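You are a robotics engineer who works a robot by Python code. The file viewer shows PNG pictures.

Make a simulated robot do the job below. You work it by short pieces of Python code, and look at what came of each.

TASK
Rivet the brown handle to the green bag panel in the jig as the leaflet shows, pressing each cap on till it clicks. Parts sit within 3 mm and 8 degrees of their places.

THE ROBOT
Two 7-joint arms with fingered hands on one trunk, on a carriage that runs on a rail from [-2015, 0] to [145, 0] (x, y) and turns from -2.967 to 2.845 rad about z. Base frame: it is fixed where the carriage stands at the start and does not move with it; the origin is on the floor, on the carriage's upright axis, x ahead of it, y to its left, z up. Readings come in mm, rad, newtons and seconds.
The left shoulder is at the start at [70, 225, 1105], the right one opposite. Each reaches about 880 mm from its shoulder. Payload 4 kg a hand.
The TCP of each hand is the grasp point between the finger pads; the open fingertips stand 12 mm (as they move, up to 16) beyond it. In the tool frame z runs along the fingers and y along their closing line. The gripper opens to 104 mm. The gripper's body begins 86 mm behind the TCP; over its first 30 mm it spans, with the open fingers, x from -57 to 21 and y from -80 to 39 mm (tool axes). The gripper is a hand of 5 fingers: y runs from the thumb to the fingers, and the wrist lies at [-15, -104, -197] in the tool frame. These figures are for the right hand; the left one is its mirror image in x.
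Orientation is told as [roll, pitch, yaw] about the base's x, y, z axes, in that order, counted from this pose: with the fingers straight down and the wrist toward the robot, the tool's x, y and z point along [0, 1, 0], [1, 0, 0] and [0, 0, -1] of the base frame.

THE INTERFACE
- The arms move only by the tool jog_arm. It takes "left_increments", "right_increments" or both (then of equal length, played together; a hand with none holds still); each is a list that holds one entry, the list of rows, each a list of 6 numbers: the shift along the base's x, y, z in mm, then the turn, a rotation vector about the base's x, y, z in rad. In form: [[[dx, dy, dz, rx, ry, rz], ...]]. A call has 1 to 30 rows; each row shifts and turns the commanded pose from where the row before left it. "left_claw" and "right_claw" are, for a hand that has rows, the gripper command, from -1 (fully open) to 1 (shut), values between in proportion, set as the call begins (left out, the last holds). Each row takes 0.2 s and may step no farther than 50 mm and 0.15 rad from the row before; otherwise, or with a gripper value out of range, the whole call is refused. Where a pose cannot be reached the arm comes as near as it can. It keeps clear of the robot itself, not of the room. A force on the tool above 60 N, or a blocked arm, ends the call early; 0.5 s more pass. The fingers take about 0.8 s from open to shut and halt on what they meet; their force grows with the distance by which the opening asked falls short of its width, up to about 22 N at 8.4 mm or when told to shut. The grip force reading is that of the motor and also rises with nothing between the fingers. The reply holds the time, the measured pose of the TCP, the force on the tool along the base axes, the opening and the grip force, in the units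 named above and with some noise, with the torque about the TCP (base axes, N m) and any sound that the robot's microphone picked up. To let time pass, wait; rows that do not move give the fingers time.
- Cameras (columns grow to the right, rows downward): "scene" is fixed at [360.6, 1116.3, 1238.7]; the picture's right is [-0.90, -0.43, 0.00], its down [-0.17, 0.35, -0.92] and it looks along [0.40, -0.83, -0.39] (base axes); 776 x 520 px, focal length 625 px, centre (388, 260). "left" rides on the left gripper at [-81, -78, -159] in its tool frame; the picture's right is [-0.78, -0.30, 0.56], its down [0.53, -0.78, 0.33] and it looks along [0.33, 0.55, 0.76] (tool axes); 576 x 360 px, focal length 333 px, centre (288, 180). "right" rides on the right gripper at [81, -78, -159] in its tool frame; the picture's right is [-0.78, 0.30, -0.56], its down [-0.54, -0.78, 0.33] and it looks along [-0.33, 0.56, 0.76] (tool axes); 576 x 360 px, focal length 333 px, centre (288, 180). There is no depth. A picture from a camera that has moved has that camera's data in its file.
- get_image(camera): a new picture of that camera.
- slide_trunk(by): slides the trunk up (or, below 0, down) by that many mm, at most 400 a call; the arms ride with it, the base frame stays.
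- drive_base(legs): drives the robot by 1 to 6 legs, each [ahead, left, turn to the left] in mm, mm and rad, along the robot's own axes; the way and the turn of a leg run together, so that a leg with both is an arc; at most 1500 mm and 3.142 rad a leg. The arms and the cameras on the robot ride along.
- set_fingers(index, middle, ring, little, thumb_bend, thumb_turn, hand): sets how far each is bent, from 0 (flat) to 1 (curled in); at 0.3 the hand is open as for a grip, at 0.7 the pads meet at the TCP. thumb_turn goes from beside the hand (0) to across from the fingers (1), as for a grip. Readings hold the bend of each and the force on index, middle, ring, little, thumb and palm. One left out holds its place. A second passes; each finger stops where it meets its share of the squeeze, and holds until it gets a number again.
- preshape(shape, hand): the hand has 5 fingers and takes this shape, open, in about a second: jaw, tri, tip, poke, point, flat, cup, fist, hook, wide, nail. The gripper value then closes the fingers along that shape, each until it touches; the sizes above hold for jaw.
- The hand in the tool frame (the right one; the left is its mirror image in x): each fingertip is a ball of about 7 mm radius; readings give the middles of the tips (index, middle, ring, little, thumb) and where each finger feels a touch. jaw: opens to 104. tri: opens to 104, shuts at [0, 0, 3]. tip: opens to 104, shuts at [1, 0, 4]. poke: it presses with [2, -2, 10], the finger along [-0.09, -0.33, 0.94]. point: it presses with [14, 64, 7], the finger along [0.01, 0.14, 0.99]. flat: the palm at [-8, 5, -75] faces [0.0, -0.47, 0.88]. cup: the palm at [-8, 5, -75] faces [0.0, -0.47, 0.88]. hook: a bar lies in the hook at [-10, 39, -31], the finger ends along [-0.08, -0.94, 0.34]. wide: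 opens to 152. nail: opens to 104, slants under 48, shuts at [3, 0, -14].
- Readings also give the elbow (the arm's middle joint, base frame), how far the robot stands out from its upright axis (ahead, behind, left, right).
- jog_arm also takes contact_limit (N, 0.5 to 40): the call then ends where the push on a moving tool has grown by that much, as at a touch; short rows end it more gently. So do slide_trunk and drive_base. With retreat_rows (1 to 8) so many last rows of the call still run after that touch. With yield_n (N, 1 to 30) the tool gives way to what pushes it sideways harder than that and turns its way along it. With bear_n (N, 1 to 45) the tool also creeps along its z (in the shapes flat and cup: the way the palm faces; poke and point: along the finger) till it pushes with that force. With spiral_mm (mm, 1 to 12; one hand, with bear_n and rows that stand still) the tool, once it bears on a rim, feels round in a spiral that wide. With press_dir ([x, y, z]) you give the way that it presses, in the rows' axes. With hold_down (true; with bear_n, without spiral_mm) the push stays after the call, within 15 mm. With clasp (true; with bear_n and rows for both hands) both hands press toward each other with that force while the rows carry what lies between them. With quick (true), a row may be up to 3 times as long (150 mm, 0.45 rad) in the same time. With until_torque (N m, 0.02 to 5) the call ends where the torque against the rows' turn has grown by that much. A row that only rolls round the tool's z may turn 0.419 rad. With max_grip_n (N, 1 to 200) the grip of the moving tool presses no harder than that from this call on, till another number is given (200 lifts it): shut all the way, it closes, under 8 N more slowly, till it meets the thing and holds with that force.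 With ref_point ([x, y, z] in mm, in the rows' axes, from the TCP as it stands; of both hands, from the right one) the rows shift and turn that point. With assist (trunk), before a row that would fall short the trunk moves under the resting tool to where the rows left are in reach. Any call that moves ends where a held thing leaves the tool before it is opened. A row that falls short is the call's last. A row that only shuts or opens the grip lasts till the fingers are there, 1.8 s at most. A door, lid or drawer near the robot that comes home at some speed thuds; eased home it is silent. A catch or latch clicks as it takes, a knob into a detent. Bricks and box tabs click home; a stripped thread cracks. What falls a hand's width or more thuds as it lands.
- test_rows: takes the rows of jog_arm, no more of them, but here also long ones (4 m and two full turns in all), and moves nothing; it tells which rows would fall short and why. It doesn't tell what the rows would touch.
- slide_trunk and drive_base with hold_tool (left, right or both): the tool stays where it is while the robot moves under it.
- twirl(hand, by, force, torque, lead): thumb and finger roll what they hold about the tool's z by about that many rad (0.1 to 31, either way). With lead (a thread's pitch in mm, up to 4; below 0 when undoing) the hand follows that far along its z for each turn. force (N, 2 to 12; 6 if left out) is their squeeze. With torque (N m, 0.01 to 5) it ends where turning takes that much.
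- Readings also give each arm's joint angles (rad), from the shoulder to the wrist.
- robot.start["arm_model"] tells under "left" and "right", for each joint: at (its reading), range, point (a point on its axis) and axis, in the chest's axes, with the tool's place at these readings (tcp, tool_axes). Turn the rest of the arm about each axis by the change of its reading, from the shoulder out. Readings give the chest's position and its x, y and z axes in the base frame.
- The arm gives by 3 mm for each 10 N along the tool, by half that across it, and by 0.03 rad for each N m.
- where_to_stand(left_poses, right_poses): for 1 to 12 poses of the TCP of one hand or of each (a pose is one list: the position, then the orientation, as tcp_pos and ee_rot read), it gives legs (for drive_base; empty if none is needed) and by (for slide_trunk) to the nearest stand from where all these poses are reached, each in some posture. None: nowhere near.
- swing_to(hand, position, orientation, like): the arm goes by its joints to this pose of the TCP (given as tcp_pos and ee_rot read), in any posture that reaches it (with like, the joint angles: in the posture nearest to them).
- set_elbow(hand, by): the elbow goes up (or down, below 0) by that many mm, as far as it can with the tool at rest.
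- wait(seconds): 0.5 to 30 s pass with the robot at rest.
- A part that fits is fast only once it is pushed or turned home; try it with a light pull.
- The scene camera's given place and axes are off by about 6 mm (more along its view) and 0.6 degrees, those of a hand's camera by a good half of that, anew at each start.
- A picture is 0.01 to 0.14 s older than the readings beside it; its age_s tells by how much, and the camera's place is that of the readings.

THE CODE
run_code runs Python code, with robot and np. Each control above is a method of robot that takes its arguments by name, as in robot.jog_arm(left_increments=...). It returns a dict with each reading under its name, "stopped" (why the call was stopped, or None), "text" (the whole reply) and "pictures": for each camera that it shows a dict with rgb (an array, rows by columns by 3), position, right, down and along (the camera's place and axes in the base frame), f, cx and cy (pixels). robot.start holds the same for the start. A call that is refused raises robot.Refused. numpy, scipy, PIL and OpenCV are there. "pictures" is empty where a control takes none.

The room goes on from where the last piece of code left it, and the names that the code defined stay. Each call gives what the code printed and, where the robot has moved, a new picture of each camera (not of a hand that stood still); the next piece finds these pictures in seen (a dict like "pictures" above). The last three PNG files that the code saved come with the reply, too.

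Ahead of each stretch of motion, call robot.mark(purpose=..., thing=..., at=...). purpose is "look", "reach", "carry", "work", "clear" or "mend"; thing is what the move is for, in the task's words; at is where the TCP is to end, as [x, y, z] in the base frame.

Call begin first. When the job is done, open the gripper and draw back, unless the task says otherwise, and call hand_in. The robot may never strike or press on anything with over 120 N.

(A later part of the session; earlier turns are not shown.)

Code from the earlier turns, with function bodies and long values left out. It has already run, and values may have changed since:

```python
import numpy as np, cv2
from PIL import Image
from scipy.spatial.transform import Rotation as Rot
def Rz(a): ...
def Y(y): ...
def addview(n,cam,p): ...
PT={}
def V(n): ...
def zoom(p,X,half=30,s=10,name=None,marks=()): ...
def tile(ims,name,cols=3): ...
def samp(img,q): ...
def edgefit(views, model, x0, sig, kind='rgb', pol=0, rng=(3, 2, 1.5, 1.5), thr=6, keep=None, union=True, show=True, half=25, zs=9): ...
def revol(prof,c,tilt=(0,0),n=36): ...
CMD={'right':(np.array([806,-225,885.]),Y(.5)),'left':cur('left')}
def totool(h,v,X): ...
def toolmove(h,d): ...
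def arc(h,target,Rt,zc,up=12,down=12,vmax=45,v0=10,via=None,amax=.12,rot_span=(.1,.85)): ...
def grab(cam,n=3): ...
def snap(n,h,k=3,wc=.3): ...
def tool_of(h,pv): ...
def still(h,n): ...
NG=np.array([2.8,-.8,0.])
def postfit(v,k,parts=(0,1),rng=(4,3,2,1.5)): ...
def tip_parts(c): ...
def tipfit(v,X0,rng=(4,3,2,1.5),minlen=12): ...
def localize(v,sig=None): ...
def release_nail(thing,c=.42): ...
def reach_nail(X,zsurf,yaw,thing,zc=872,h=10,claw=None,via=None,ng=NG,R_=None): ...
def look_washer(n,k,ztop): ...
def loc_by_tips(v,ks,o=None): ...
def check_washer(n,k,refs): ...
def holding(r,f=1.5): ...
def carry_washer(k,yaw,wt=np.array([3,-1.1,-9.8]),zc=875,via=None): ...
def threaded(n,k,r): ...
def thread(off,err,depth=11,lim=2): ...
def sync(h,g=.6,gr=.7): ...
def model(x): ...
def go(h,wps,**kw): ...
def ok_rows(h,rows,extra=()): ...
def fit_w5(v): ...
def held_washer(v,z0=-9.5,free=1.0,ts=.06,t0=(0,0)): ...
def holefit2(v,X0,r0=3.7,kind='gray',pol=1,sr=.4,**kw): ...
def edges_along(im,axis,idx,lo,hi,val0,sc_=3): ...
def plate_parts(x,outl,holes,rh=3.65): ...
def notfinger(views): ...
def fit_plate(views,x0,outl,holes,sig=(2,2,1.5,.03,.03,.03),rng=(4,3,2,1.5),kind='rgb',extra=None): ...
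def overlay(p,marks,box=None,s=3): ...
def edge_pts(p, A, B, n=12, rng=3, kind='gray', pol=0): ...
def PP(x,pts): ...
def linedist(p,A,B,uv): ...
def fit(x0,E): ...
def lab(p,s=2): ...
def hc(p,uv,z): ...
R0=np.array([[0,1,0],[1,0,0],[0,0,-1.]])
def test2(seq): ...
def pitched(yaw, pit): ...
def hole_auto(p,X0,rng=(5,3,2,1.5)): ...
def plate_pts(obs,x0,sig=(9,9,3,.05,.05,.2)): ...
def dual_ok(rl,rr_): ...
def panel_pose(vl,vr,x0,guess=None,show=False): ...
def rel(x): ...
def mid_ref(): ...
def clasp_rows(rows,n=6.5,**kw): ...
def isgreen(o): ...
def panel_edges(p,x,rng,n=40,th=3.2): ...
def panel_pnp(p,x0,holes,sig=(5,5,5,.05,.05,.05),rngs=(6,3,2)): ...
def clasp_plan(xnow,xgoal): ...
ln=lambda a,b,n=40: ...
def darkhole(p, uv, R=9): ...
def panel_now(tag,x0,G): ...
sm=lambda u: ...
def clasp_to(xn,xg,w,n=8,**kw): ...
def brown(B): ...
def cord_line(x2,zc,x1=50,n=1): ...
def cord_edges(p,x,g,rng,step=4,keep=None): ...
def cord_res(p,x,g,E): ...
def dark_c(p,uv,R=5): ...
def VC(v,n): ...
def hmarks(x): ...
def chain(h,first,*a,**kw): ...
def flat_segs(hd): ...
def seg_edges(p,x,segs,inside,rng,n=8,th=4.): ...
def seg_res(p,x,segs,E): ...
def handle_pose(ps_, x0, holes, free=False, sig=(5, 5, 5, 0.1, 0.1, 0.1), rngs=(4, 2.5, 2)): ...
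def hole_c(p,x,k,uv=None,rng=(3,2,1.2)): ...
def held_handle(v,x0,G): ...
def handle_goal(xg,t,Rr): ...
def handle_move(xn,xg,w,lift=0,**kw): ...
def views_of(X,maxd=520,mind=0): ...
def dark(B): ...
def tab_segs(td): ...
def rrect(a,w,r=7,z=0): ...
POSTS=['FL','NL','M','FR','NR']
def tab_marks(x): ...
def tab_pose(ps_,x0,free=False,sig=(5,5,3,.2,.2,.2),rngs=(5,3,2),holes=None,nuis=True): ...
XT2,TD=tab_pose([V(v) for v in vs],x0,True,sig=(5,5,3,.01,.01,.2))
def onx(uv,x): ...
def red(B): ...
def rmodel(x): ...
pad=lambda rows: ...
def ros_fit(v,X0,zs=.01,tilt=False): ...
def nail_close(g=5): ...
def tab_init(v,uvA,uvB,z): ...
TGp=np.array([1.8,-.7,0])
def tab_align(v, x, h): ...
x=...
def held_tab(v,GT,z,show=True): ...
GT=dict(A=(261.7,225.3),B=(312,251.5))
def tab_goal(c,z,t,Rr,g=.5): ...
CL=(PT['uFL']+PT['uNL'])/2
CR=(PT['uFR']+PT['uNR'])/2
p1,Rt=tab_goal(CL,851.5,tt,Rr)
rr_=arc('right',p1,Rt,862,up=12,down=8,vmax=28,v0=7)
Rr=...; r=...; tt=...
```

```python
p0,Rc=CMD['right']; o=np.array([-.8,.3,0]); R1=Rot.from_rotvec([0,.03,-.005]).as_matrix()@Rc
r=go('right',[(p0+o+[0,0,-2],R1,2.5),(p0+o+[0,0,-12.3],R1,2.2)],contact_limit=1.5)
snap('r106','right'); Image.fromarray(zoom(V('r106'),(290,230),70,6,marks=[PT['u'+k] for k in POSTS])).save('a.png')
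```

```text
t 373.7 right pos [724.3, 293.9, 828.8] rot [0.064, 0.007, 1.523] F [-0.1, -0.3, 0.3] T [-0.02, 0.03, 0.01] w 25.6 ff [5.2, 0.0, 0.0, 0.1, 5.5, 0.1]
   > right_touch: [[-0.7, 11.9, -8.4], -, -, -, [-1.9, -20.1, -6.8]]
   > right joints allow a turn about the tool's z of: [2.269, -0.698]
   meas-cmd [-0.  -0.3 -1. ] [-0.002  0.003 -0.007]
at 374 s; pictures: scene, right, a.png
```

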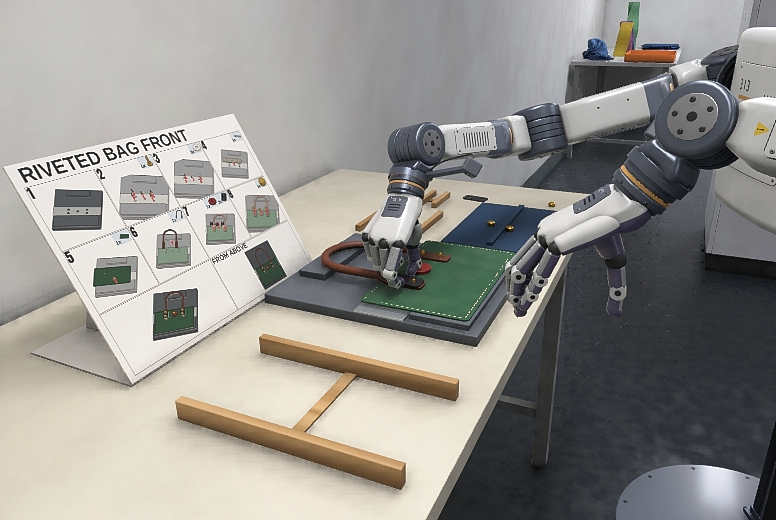

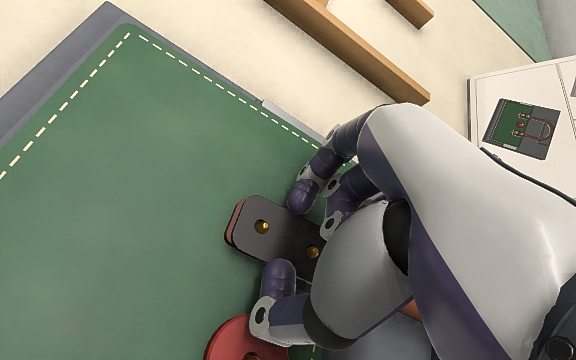

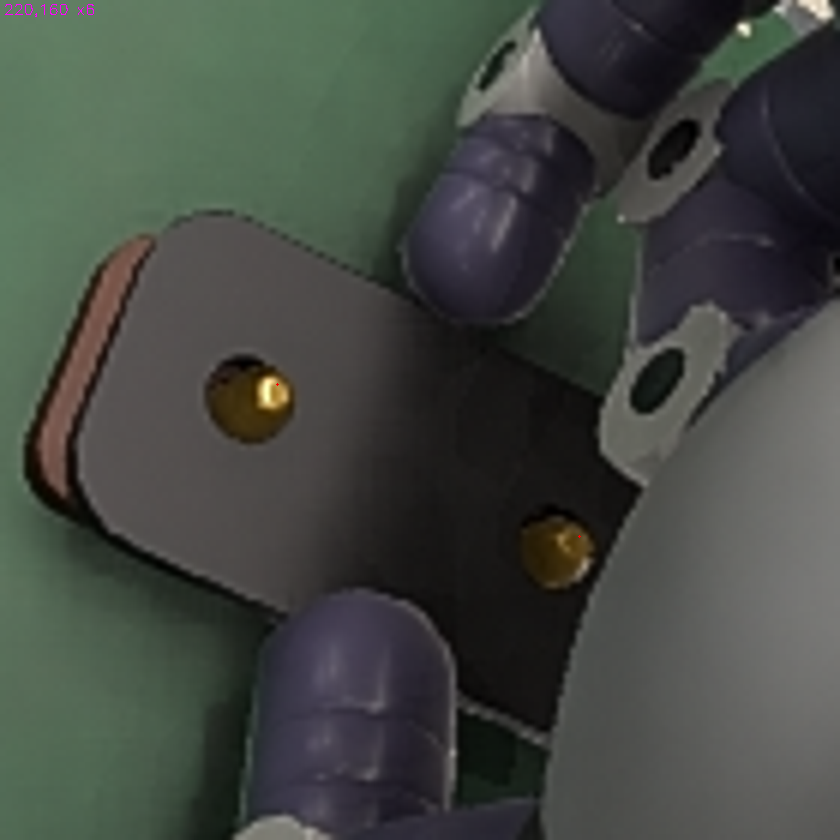

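```python
robot.mark(purpose='clear',thing='black tab',at=[724,292,850])
r=go('right',still('right',2),claw=.13,max_grip_n=200,quiet=True); print(r['right_width'],r['right_finger forces'],r['right_fingertips'][::4])
snap('r107','right'); Image.fromarray(zoom(V('r107'),(290,230),70,6,marks=[PT['u'+k] for k in POSTS])).save('a.png')
if r['right_width']>41 and sum(r['right_finger forces'])<1:
    x2=XT2.copy(); x2[2]=803.3; x2[3:]=[0,0,-.14+np.pi]; Rt=Y(x2[5]-np.pi/2); goal=np.r_[x2[:2],800.3-7.2+12]-Rt@TGp
    sync('right'); p0=CMD['right'][0]
    rr_=chain('right',[(p0+[0,-1.5,7],None,8)],goal,Rt,865,up=10,down=22,vmax=45,v0=12)
    if ok_rows('right',rr_[0],[[0,0,-14,0,0,0]]):
        robot.mark(purpose='reach',thing='black tab',at=[float(k) for k in (goal-[0,0,12]).round()])
        r=go('right',rr_)
        snap('r108','right'); addview('s108','scene',grab('scene',3))
        x,_=tab_pose([V('r108')],x2,sig=(3,3,1.,.01,.01,.1)); t=totool('right','r108',x[:3]); print(t.round(1))
        Image.fromarray(zoom(V('r108'),(280,230),70,6,marks=tab_marks(x))).save('b.png')
```

```text
43.5 [0.0, 0.1, 0.0, 0.0, 0.0, 0.0] [[0.9, 29.8, -13.1], [1.2, -30.9, -13.9]]
t 379.6 right pos [791.3, -293.1, 805.3] rot [0.003, -0.003, 1.437] F [0.1, 0.2, 0.4] T [0.01, 0.0, -0.01] w 43.5 ff [0.1, 0.0, 0.0, 0.0, 0.0, 0.0]
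   > right joints allow a turn about the tool's z of: [3.84, -1.92]
   meas-cmd [-0.7 -1.5  0.2] [0.003 0.003 0.006]
   [ 790.4 -291.5  804. ] [-0.     0.001  3.008] [29.  16.   2.8] sd [0.29  0.29  0.621 0.009 0.01  0.008] [19] 0.13
[1.5 0.9 0.9]
at 380 s; pictures: scene, right, a.png, b.png
```

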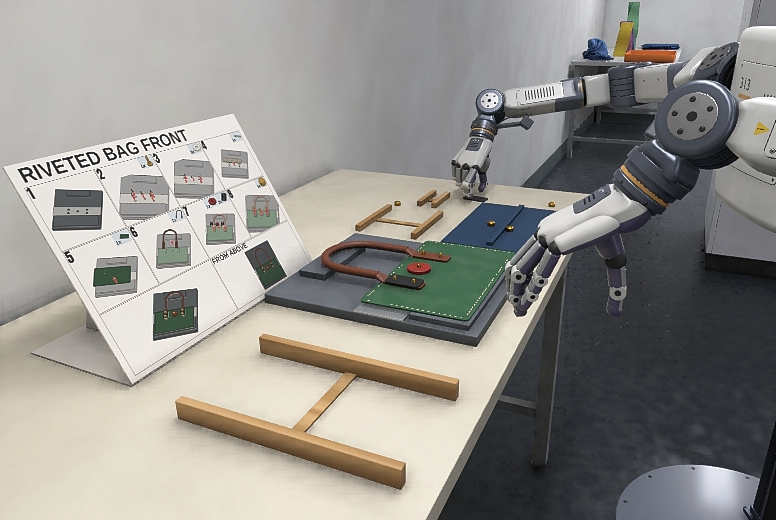

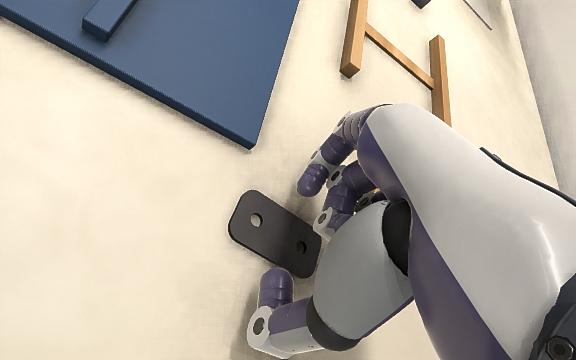

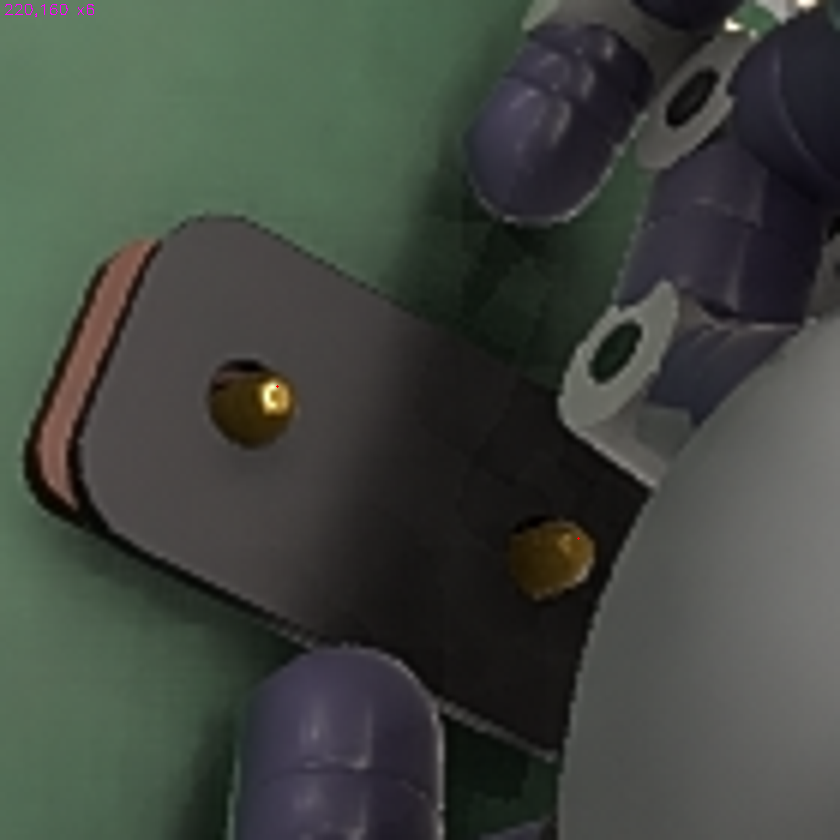

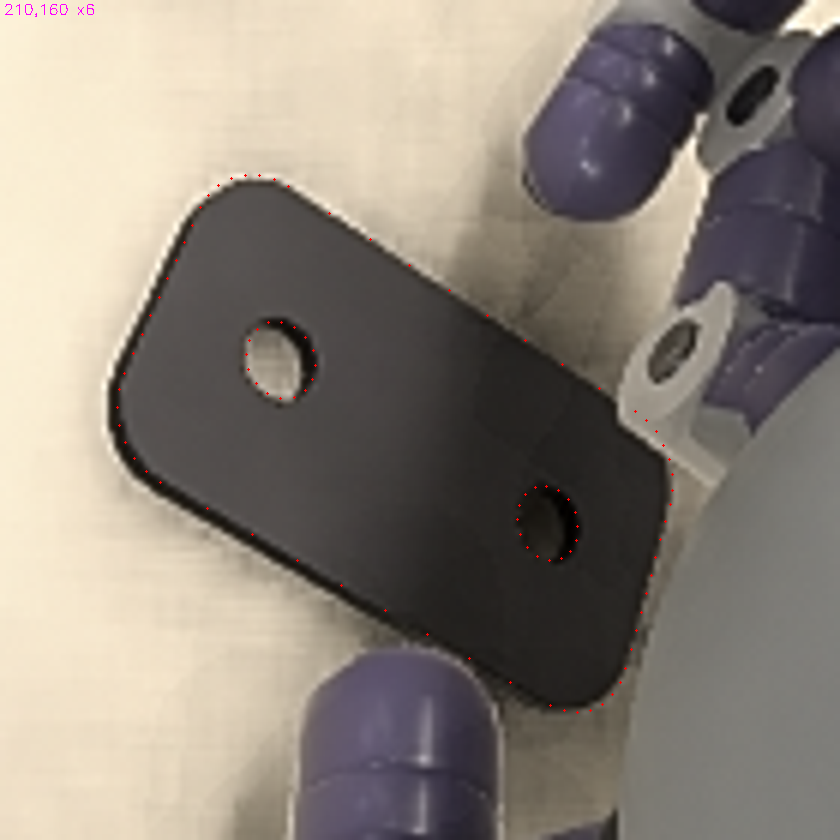

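```python
a=toolmove('right',(t[0]-1.6,t[1]+.3,t[2]+TD[2]+7.2-1.8))
r=go('right',[(a,None,4)],quiet=True)
r=nail_close(5)
if holding(r) and r['right_width']>20:
    robot.mark(purpose='carry',thing='black tab',at=[725,173,829])
    p0=CMD['right'][0]; r=go('right',[(p0+[0,0,24],None,8)]); print(r['right_fingertips'][::4])
    snap('r109','right'); Image.fromarray(zoom(V('r109'),(290,230),70,6)).save('b.png')
```

```text
down [792.5, -289.9, 793.8] [-0.3, -0.3, 2.2] [2.3, 0.0, 0.1, 0.1, 0.2, 0.0] [[4.3, 26.0, -5.5], None, None, None, [-1.7, -25.6, -6.0]]
shut [792.1, -291.1, 792.5] [0.1, -1.1, 3.6] 27.4 [5.1, 0.1, 0.0, 0.1, 4.0, 0.0] [[3.7, 10.4, -8.4], None, None, None, [-1.6, -22.7, -7.7]] [[2.4, 13.7, -14.2], [1.6, -29.2, -15.1]]
t 384.3 right pos [791.2, -292.3, 816.5] rot [0.003, -0.003, 1.437] F [-0.5, -0.2, -0.3] T [0.0, -0.01, 0.02] w 26.9 ff [5.1, 0.1, 0.0, 0.0, 5.1, 0.0]
   > right_touch: [[-0.9, 11.3, -7.9], -, -, -, [-1.2, -21.2, -6.6]]
   > right joints allow a turn about the tool's z of: [3.84, -1.92]
   meas-cmd [-0.9 -1.2  0. ] [0.    0.    0.001]
[[3.4, 16.0, -14.2], [1.8, -26.0, -14.3]]
at 384 s; pictures: scene, right, b.png
```

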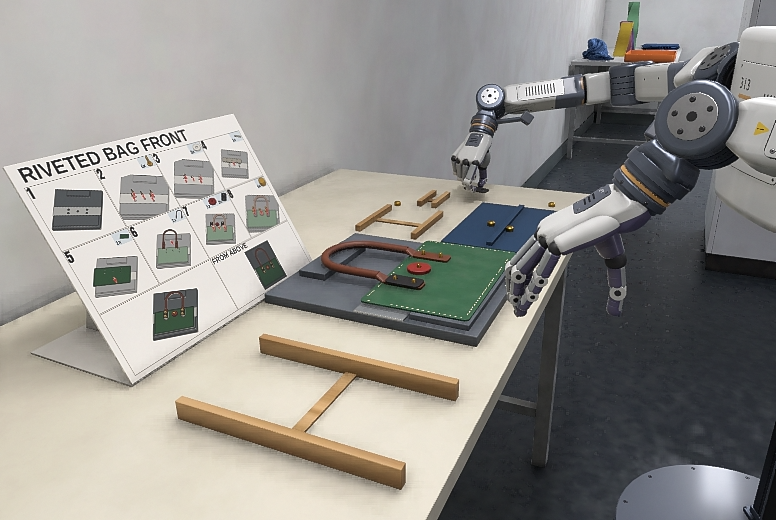

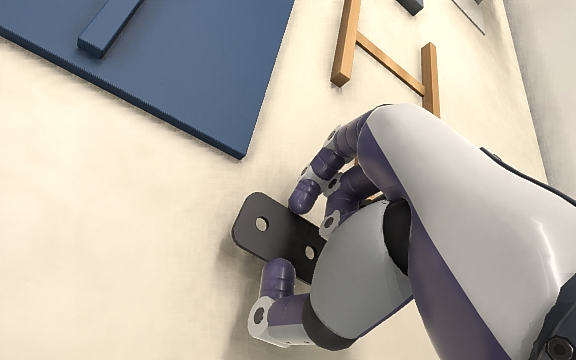

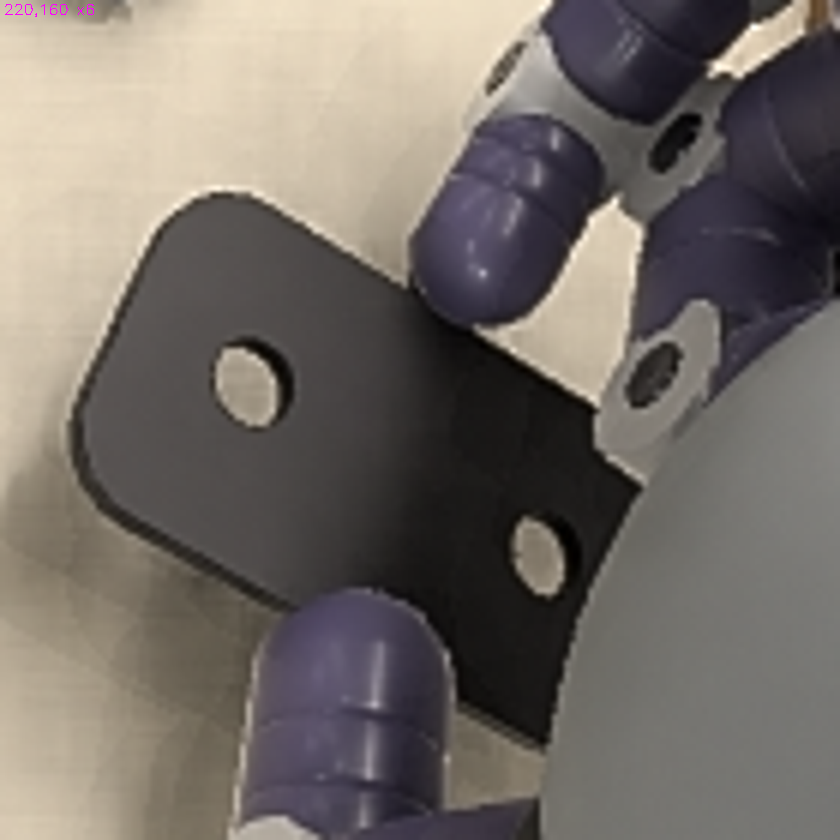

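```python
GT=dict(A=(262,224),B=(311,252.5))
xt,tt,Rr=held_tab('r109',GT,tool_of('right',V('r109'))[0][2]+9.6,False)
p1,Rt=tab_goal(CR,851.5,tt,Rr,.8); print(p1.round(1),Rot.from_matrix(Rt@R0.T).as_euler('xyz').round(3))
sync('right'); rr_=arc('right',p1,Rt,860,up=8,down=8,vmax=38,v0=7)
if ok_rows('right',rr_[0],[[0,0,-18,0,0,0]]):
    r=go('right',rr_,pad=1); print(r['right_fingertips'][::4])
    snap('r110','right'); addview('s110','scene',grab('scene',3))
    xt,tt,Rr=held_tab('r110',GT,tool_of('right',V('r110'))[0][2]+9.6)
    tile([zoom(V('r110'),PT['u'+k],14,12,marks=[PT['u'+k]]) for k in('M','NL','FL','NR')],'b.png',4)
```

```text
[ 789.1 -296.   825.7] [-0.014  0.064  2.997] [29.  16.   2.8] sd [0.374 0.33  0.759 0.033 0.032 0.011] [17] 0.13
   in tool [ 1.6 -4.5 -9.8] [-0.012 -0.066  0.01 ]
[725.  174.3 841.6] [0.053 0.009 1.581]
t 388.5 right pos [726.6, 174.8, 841.5] rot [0.049, 0.009, 1.572] F [-0.1, 0.8, 0.3] T [0.0, 0.0, 0.05] w 27.0 ff [4.4, 0.1, 0.0, 0.0, 4.4, 0.0]
   > right_touch: [[-2.3, 11.2, -7.4], -, -, -, [-1.8, -20.1, -6.8]]
   > right joints allow a turn about the tool's z of: [3.491, -1.396]
   meas-cmd [ 1.6  0.5 -0.1] [ 0.    -0.004 -0.009]
[[3.4, 16.0, -14.2], [1.2, -27.5, -15.0]]
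   [726.3 170.1 850.7] [-0.014  0.06  -3.123] [29.  16.   2.8] sd [0.342 0.453 0.917 0.051 0.072 0.017] [8] 0.12
   in tool [ 1.  -5.  -9.4] [-0.023 -0.109 -0.018]
at 389 s; pictures: scene, right, a.png, b.png
```

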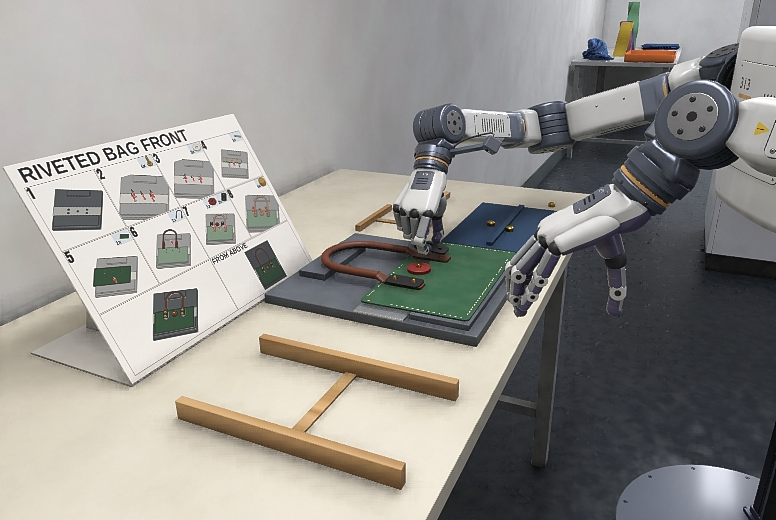

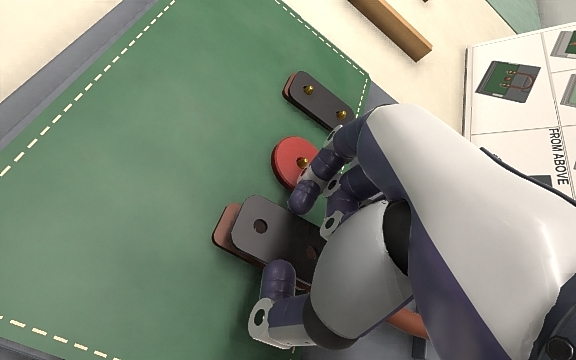

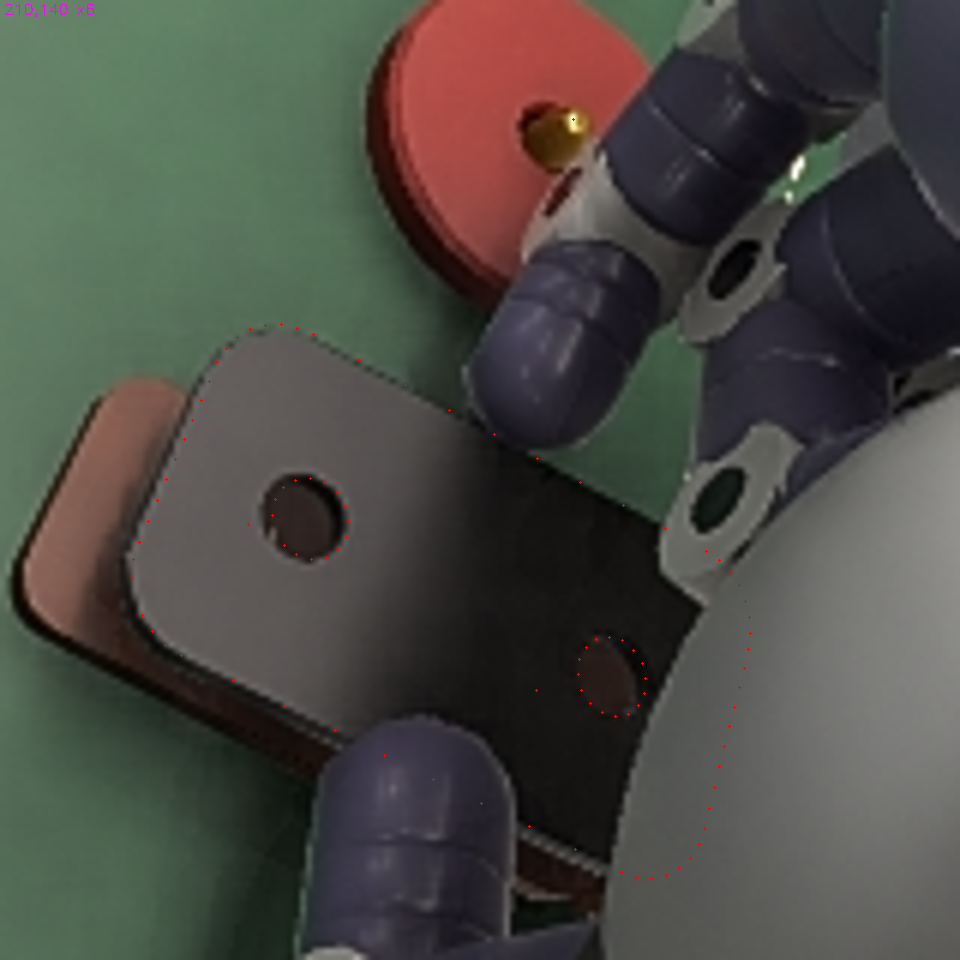

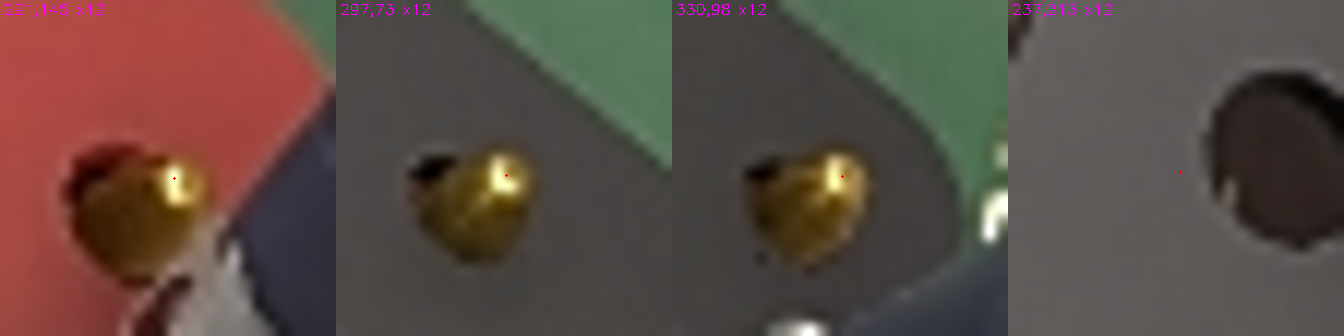

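```python
p0,Rc=CMD['right']; o=np.array([-2.1,-.2,0]); R1=Rot.from_rotvec([0,.03,-.015]).as_matrix()@Rc
r=go('right',[(p0+o+[0,0,-3.5],R1,2.5)],quiet=True)
snap('r111','right'); xt,tt,Rr=held_tab('r111',GT,tool_of('right',V('r111'))[0][2]+9.6,False)
e=CR[:2]-xt[:2]; print(e.round(1))
if np.abs(e).max()<1.6:
    p0=CMD['right'][0]; o=np.r_[e*.7,0]
    r=go('right',[(p0+o+[0,0,-2],None,2),(p0+o+[0,0,-8.3],None,2.2)],contact_limit=1.5)
    snap('r112','right'); Image.fromarray(zoom(V('r112'),(290,220),80,6,marks=[PT['u'+k] for k in POSTS])).save('a.png')
```

```text
[723.6 169.2 845.6] [0.01  0.027 3.141] [29.  16.   2.8] sd [0.393 0.551 1.198 0.063 0.076 0.017] [6] 0.16
   in tool [ 0.8 -4.5 -8.8] [-0.004 -0.107 -0.011]
[0.5 0.8]
t 390.6 right pos [724.1, 175.9, 828.4] rot [0.08, 0.015, 1.557] F [0.0, 0.1, 0.8] T [0.02, 0.02, 0.01] w 26.9 ff [4.5, 0.1, 0.0, 0.1, 4.8, 0.1]
   > right_touch: [[-1.0, 11.1, -7.6], -, -, -, [-2.1, -20.0, -7.0]]
   > right joints allow a turn about the tool's z of: [3.316, -1.396]
   meas-cmd [ 0.8  1.2 -1.4] [-0.006 -0.003 -0.009]
at 391 s; pictures: scene, right, a.png
```

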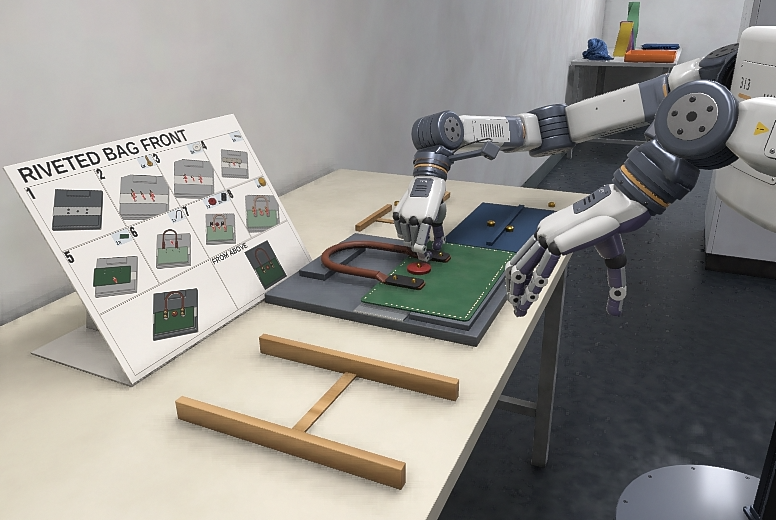

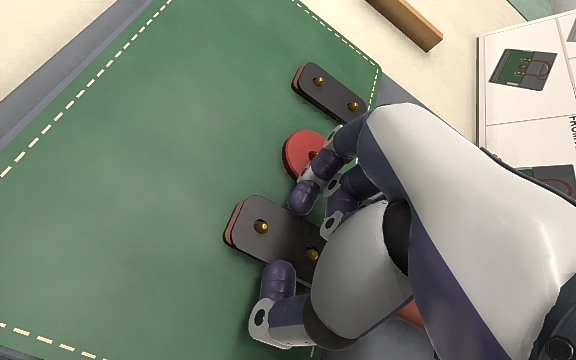

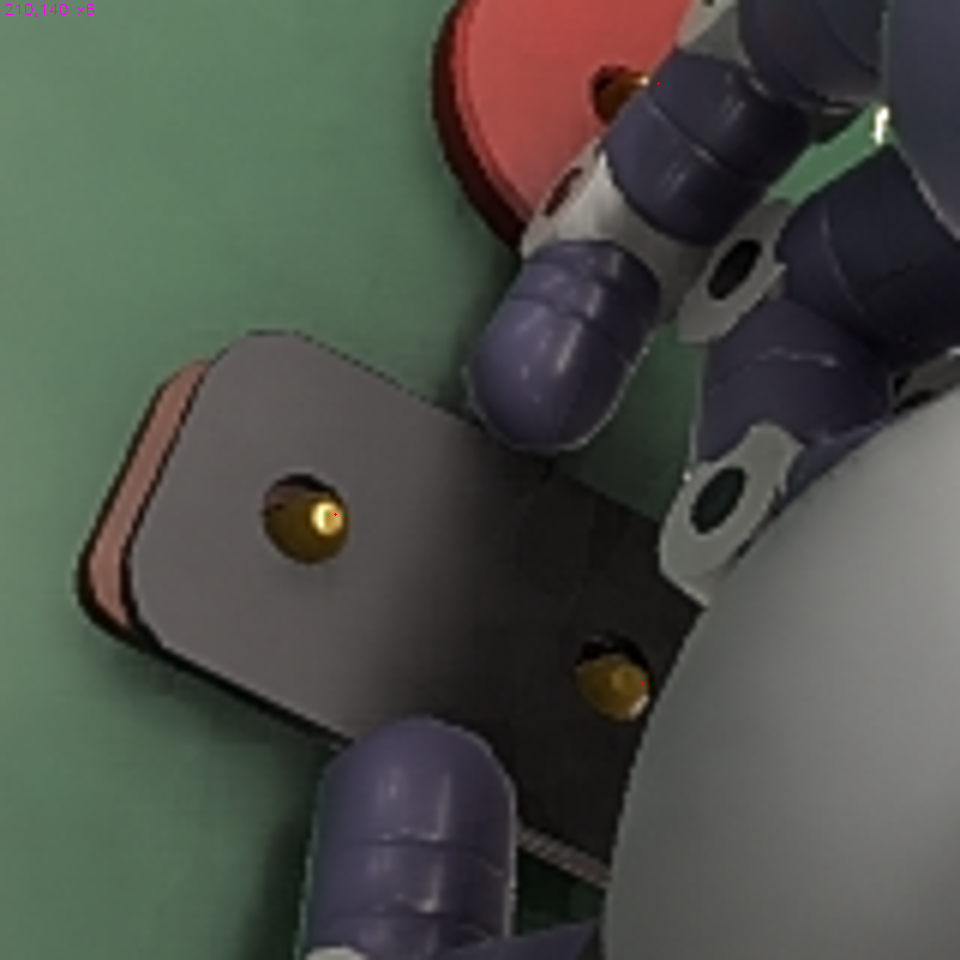

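```python
robot.mark(purpose='clear',thing='black tab',at=[724,174,850])
r=go('right',still('right',2),claw=.13,max_grip_n=200,quiet=True); print(r['right_width'],r['right_finger forces'],r['right_fingertips'][::4])
snap('r113','right'); addview('s113','scene',grab('scene',4))
CAPS={'A':(693,-94,813.5),'B':(649,-77,813.5),'C':(608,-303,804),'D':(540,-215,804),'E':(943,-175,804)}
ims=[]
for n,X in CAPS.items():
    L=views_of(X,600); print(n,L[:12]); used=[]; row=[]
    for d,v in L:
        q=V(v); dirn=(q['position']-X)/d
        if any(np.linalg.norm(dirn-u)<.2 for u in used): continue
        used.append(dirn); hf=int(22*333/d); im=cv2.resize(zoom(q,np.array(X,float),hf,8),(270,270),interpolation=cv2.INTER_AREA); cv2.putText(im,n+' '+v,(5,30),0,.6,(255,0,0),2); row.append(im)
    row=row[:5]+[np.zeros((270,270,3),np.uint8)]*(5-len(row[:5])); ims+=row+[cv2.resize(zoom(V('s113'),np.array(X,float),12,11),(270,270))]
tile(ims,'a.png',6)
```

```text
44.6 [0.0, 0.0, 0.1, 0.0, 0.0, 0.0] [[1.1, 30.2, -13.7], [0.5, -30.4, -14.6]]
A [(195, 'r52'), (254, 'r16'), (257, 'r17'), (286, 'r55'), (288, 'r57'), (427, 'r1'), (531, 'r0')]
B [(190, 'r52'), (250, 'r16'), (252, 'r17'), (255, 'r56'), (272, 'r55'), (275, 'r57'), (424, 'r1'), (516, 'r0')]
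C [(147, 'r42'), (158, 'r41'), (170, 'r43'), (472, 'r0')]
D [(166, 'r56'), (187, 'r55'), (190, 'r57'), (451, 'r0')]
E [(170, 'r49'), (275, 'r8'), (275, 'r9'), (296, 'r4'), (300, 'r5'), (312, 'r3'), (339, 'r2'), (343, 'r82'), (357, 'r83'), (366, 'r81'), (391, 'r42'), (395, 'r41')]
at 392 s; pictures: scene, right, a.png
```

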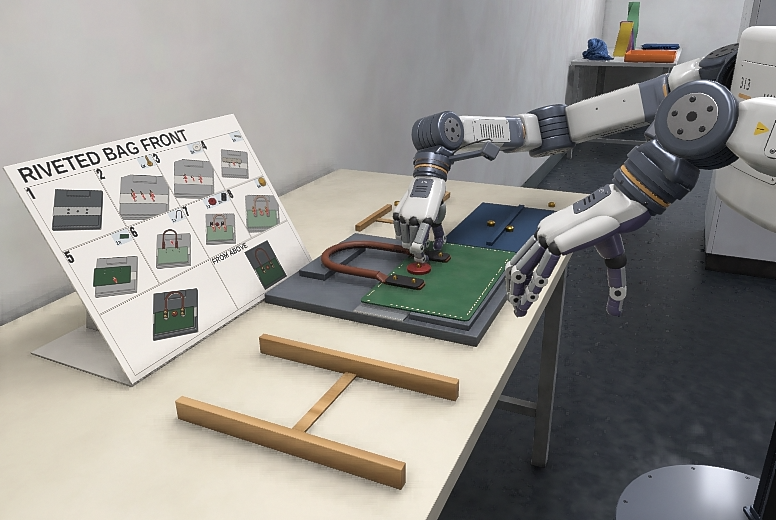

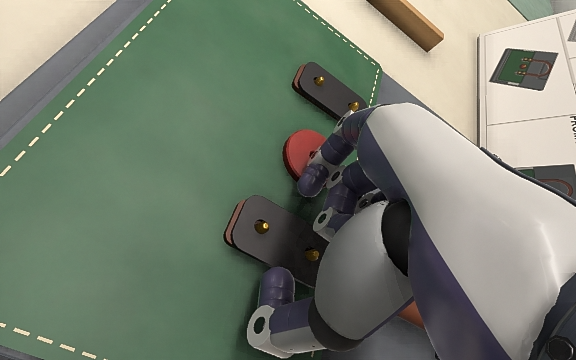

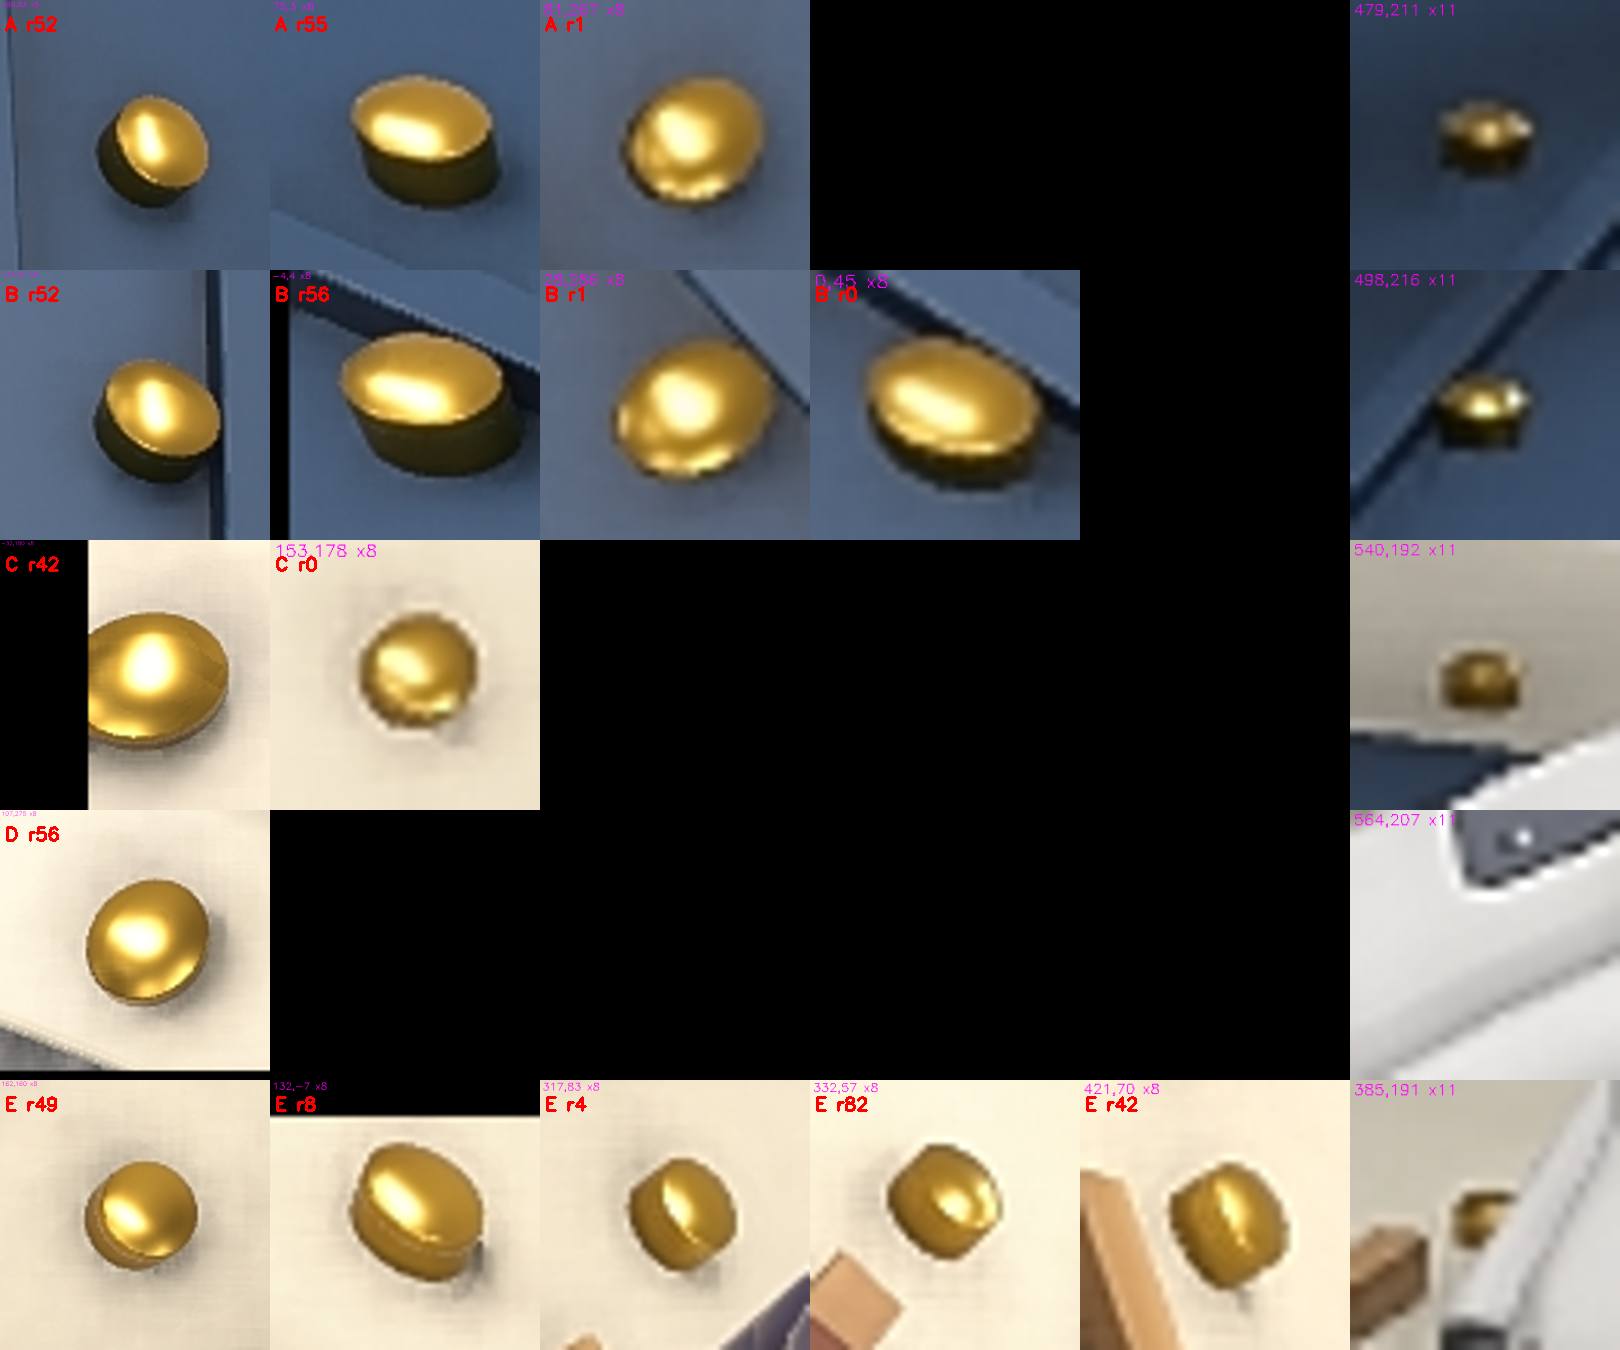

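```python
def cap_prof(R,h,d): return [(R,0),(R,h)]+[(R*np.cos(a),h+d*np.sin(a)) for a in (.4,.8,1.2)]
def notpurple(o): return ~((o[:,2]-o[:,1]>8)&(o[:,0]-o[:,1]>2))
def goldish(o): return (o[:,0]-o[:,2]>.42*o[:,0])&(o[:,1]-o[:,2]>.3*o[:,1])&(o[:,0]>=o[:,1]-3)
def cap_multi(vs,X0,zb,shape,free=False):
    vv=[V(v) for v in vs]
    k=lambda vi,j,q,n:notpurple(samp(vv[vi]['rgb'].astype(float),q+n*3))
    s=[1,1.5,1.5] if free else [.01]*3
    x,q,ims=edgefit(vv,lambda x:[revol(cap_prof(*x[3:]),x[:3],(0,0),48)],[X0[0],X0[1],zb,*shape],[4,4,.5]+s,'blue',1,rng=(6,4,2.5,2),keep=k,half=30,zs=5); return x,q,ims
ims=[]
for vs in (['r49'],['r8'],['r4'],['r82'],['r49','r8','r4','r82','r83','r42']):
    x,q,im=cap_multi(vs,CAPS['E'],800.5,(8.5,6.5,2.5),True); print(vs,x.round(1),q)
ims+=im; CS=x[3:].copy(); CP_={'E':x[:3]}
for n,vs,zb in (('A',['r52','r16','r55','r1'],809.5),('B',['r52','r56','r16','r1'],809.5),('C',['r41','r43','r0'],800.5),('D',['r56','r55','r0'],800.5)):
    x,q,im=cap_multi(vs,CAPS[n],zb,CS,True); print(n,x.round(1),q); CP_[n]=x[:3]; ims+=im[:3]
tile(ims,'a.png',6)
```

```text
['r49'] [ 943.6 -175.6  800.5    7.9    7.3    2.5] (0.1, 138)
['r8'] [ 944.  -175.5  800.5    7.9    6.4    3.9] (0.11, 100)
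['r4'] [ 943.7 -175.3  800.5    7.8    6.8    2.9] (0.09, 76)
['r82'] [ 944.5 -177.4  800.5    7.9    7.3    1.9] (0.1, 69)
['r49', 'r8', 'r4', 'r82', 'r83', 'r42'] [ 943.6 -175.7  800.8    7.9    7.1    2.1] (0.21, 511)
A [697.6 -93.4 805.7   8.2   4.8   5. ] (0.39, 344)
B [652.2 -77.6 808.2   7.9   6.6   1.2] (0.4, 371)
C [ 609.5 -303.1  801.2    7.9    6.8    2.1] (0.32, 352)
D [ 541.6 -215.6  793.2    8.2    7.9    2.1] (0.27, 355)
at 392 s; pictures: a.png
```

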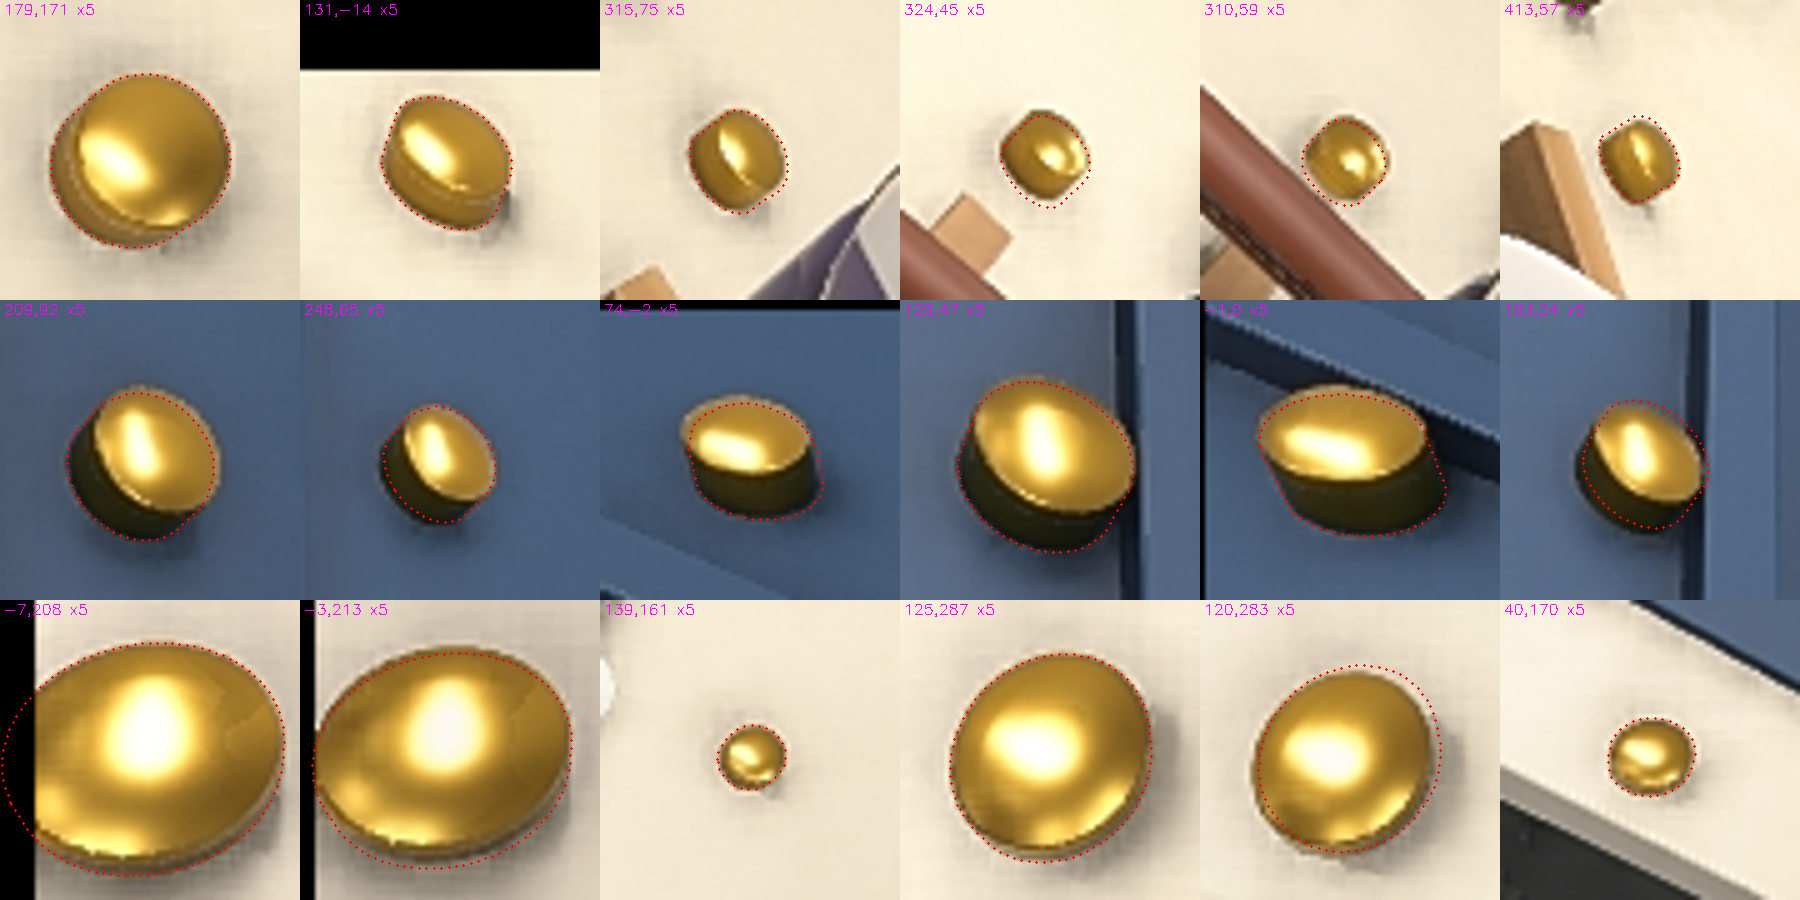

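```python
CS=np.array([7.95,7.0,2.1]); CP_={'A':np.array([695,-93.5,809.5]),'B':np.array([651.3,-77.8,809.5]),'C':np.array([609.5,-303,800.5]),'D':np.array([541,-215.5,800.5]),'E':np.array([943.6,-175.7,800.5])}
def cap_fit(v,X0,sigz=.01,tilt=False,rng=(6,4,2.5,2),sxy=4):
    pv=V(v); B=pv['rgb'].astype(float)
    def k(vi,j,q,n):
        o=samp(B,q+n*3); i_=samp(B,q-n*2.5); return notpurple(o)&notpurple(i_)&(i_[:,1]>=i_[:,2])&(i_[:,0]>i_[:,2]-2)
    ts=.25 if tilt else 1e-3
    x,q,ims=edgefit([pv],lambda x:[revol(cap_prof(*CS),x[:3],x[3:5],48)],list(X0)+[0,0],[sxy,sxy,sigz,ts,ts],'rgb',0,rng=rng,keep=k,half=32,zs=10)
    return x,q,ims[0]
def reach_cap(n,yaw,first,zc=862,via=None,vmax=42):
    Rt=Y(yaw); X=CP_[n]; goal=X+[0,0,-7.2+13]-Rt@NG
    sync('right'); p0=CMD['right'][0]
    rr_=chain('right',[(p0+first,None,9)],goal,Rt,zc,up=8,down=20,vmax=vmax,v0=12,via=via)
    if not ok_rows('right',rr_[0],[[0,0,-15,0,0,0]]): return None
    return rr_,goal
def look_cap(n,v):
    snap(v,'right'); x,q,im=cap_fit(v,CP_[n]); t=totool('right',v,x[:3]); print(n,x[:3].round(1),q,'tool',t.round(1)); Image.fromarray(im).save('a.png'); CP_[n]=x[:3]; return t
pl_=reach_cap('A',1.25,[0,-1.5,8])
if pl_:
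    rows,end=pl_[0]; k=3
    go('right',(rows[:k],(CMD['right'][0]+np.sum(rows[:k],0)[:3],CMD['right'][1])),quiet=True)
    robot.mark(purpose='reach',thing='gold cap',at=[float(a) for a in (pl_[1]-[0,0,13]).round()])
    r=go('right',(rows[k:],end),claw=.46)
    t=look_cap('A','r114')
```

```text
t 395.6 right pos [697.8, -93.1, 813.0] rot [0.0, -0.008, 1.252] F [-0.2, 0.9, 0.7] T [0.01, 0.01, 0.02] w 27.8 ff [0.1, 0.0, 0.1, 0.1, 0.0, 0.1]
   > right joints allow a turn about the tool's z of: [2.793, -2.967]
   meas-cmd [-0.1  0.5 -2.3] [ 0.008 -0.003  0.002]
A [697.8 -93.8 809.5] (0.19, 46) tool [-0.1 -0.3  3.8]
at 396 s; pictures: scene, right, a.png
```

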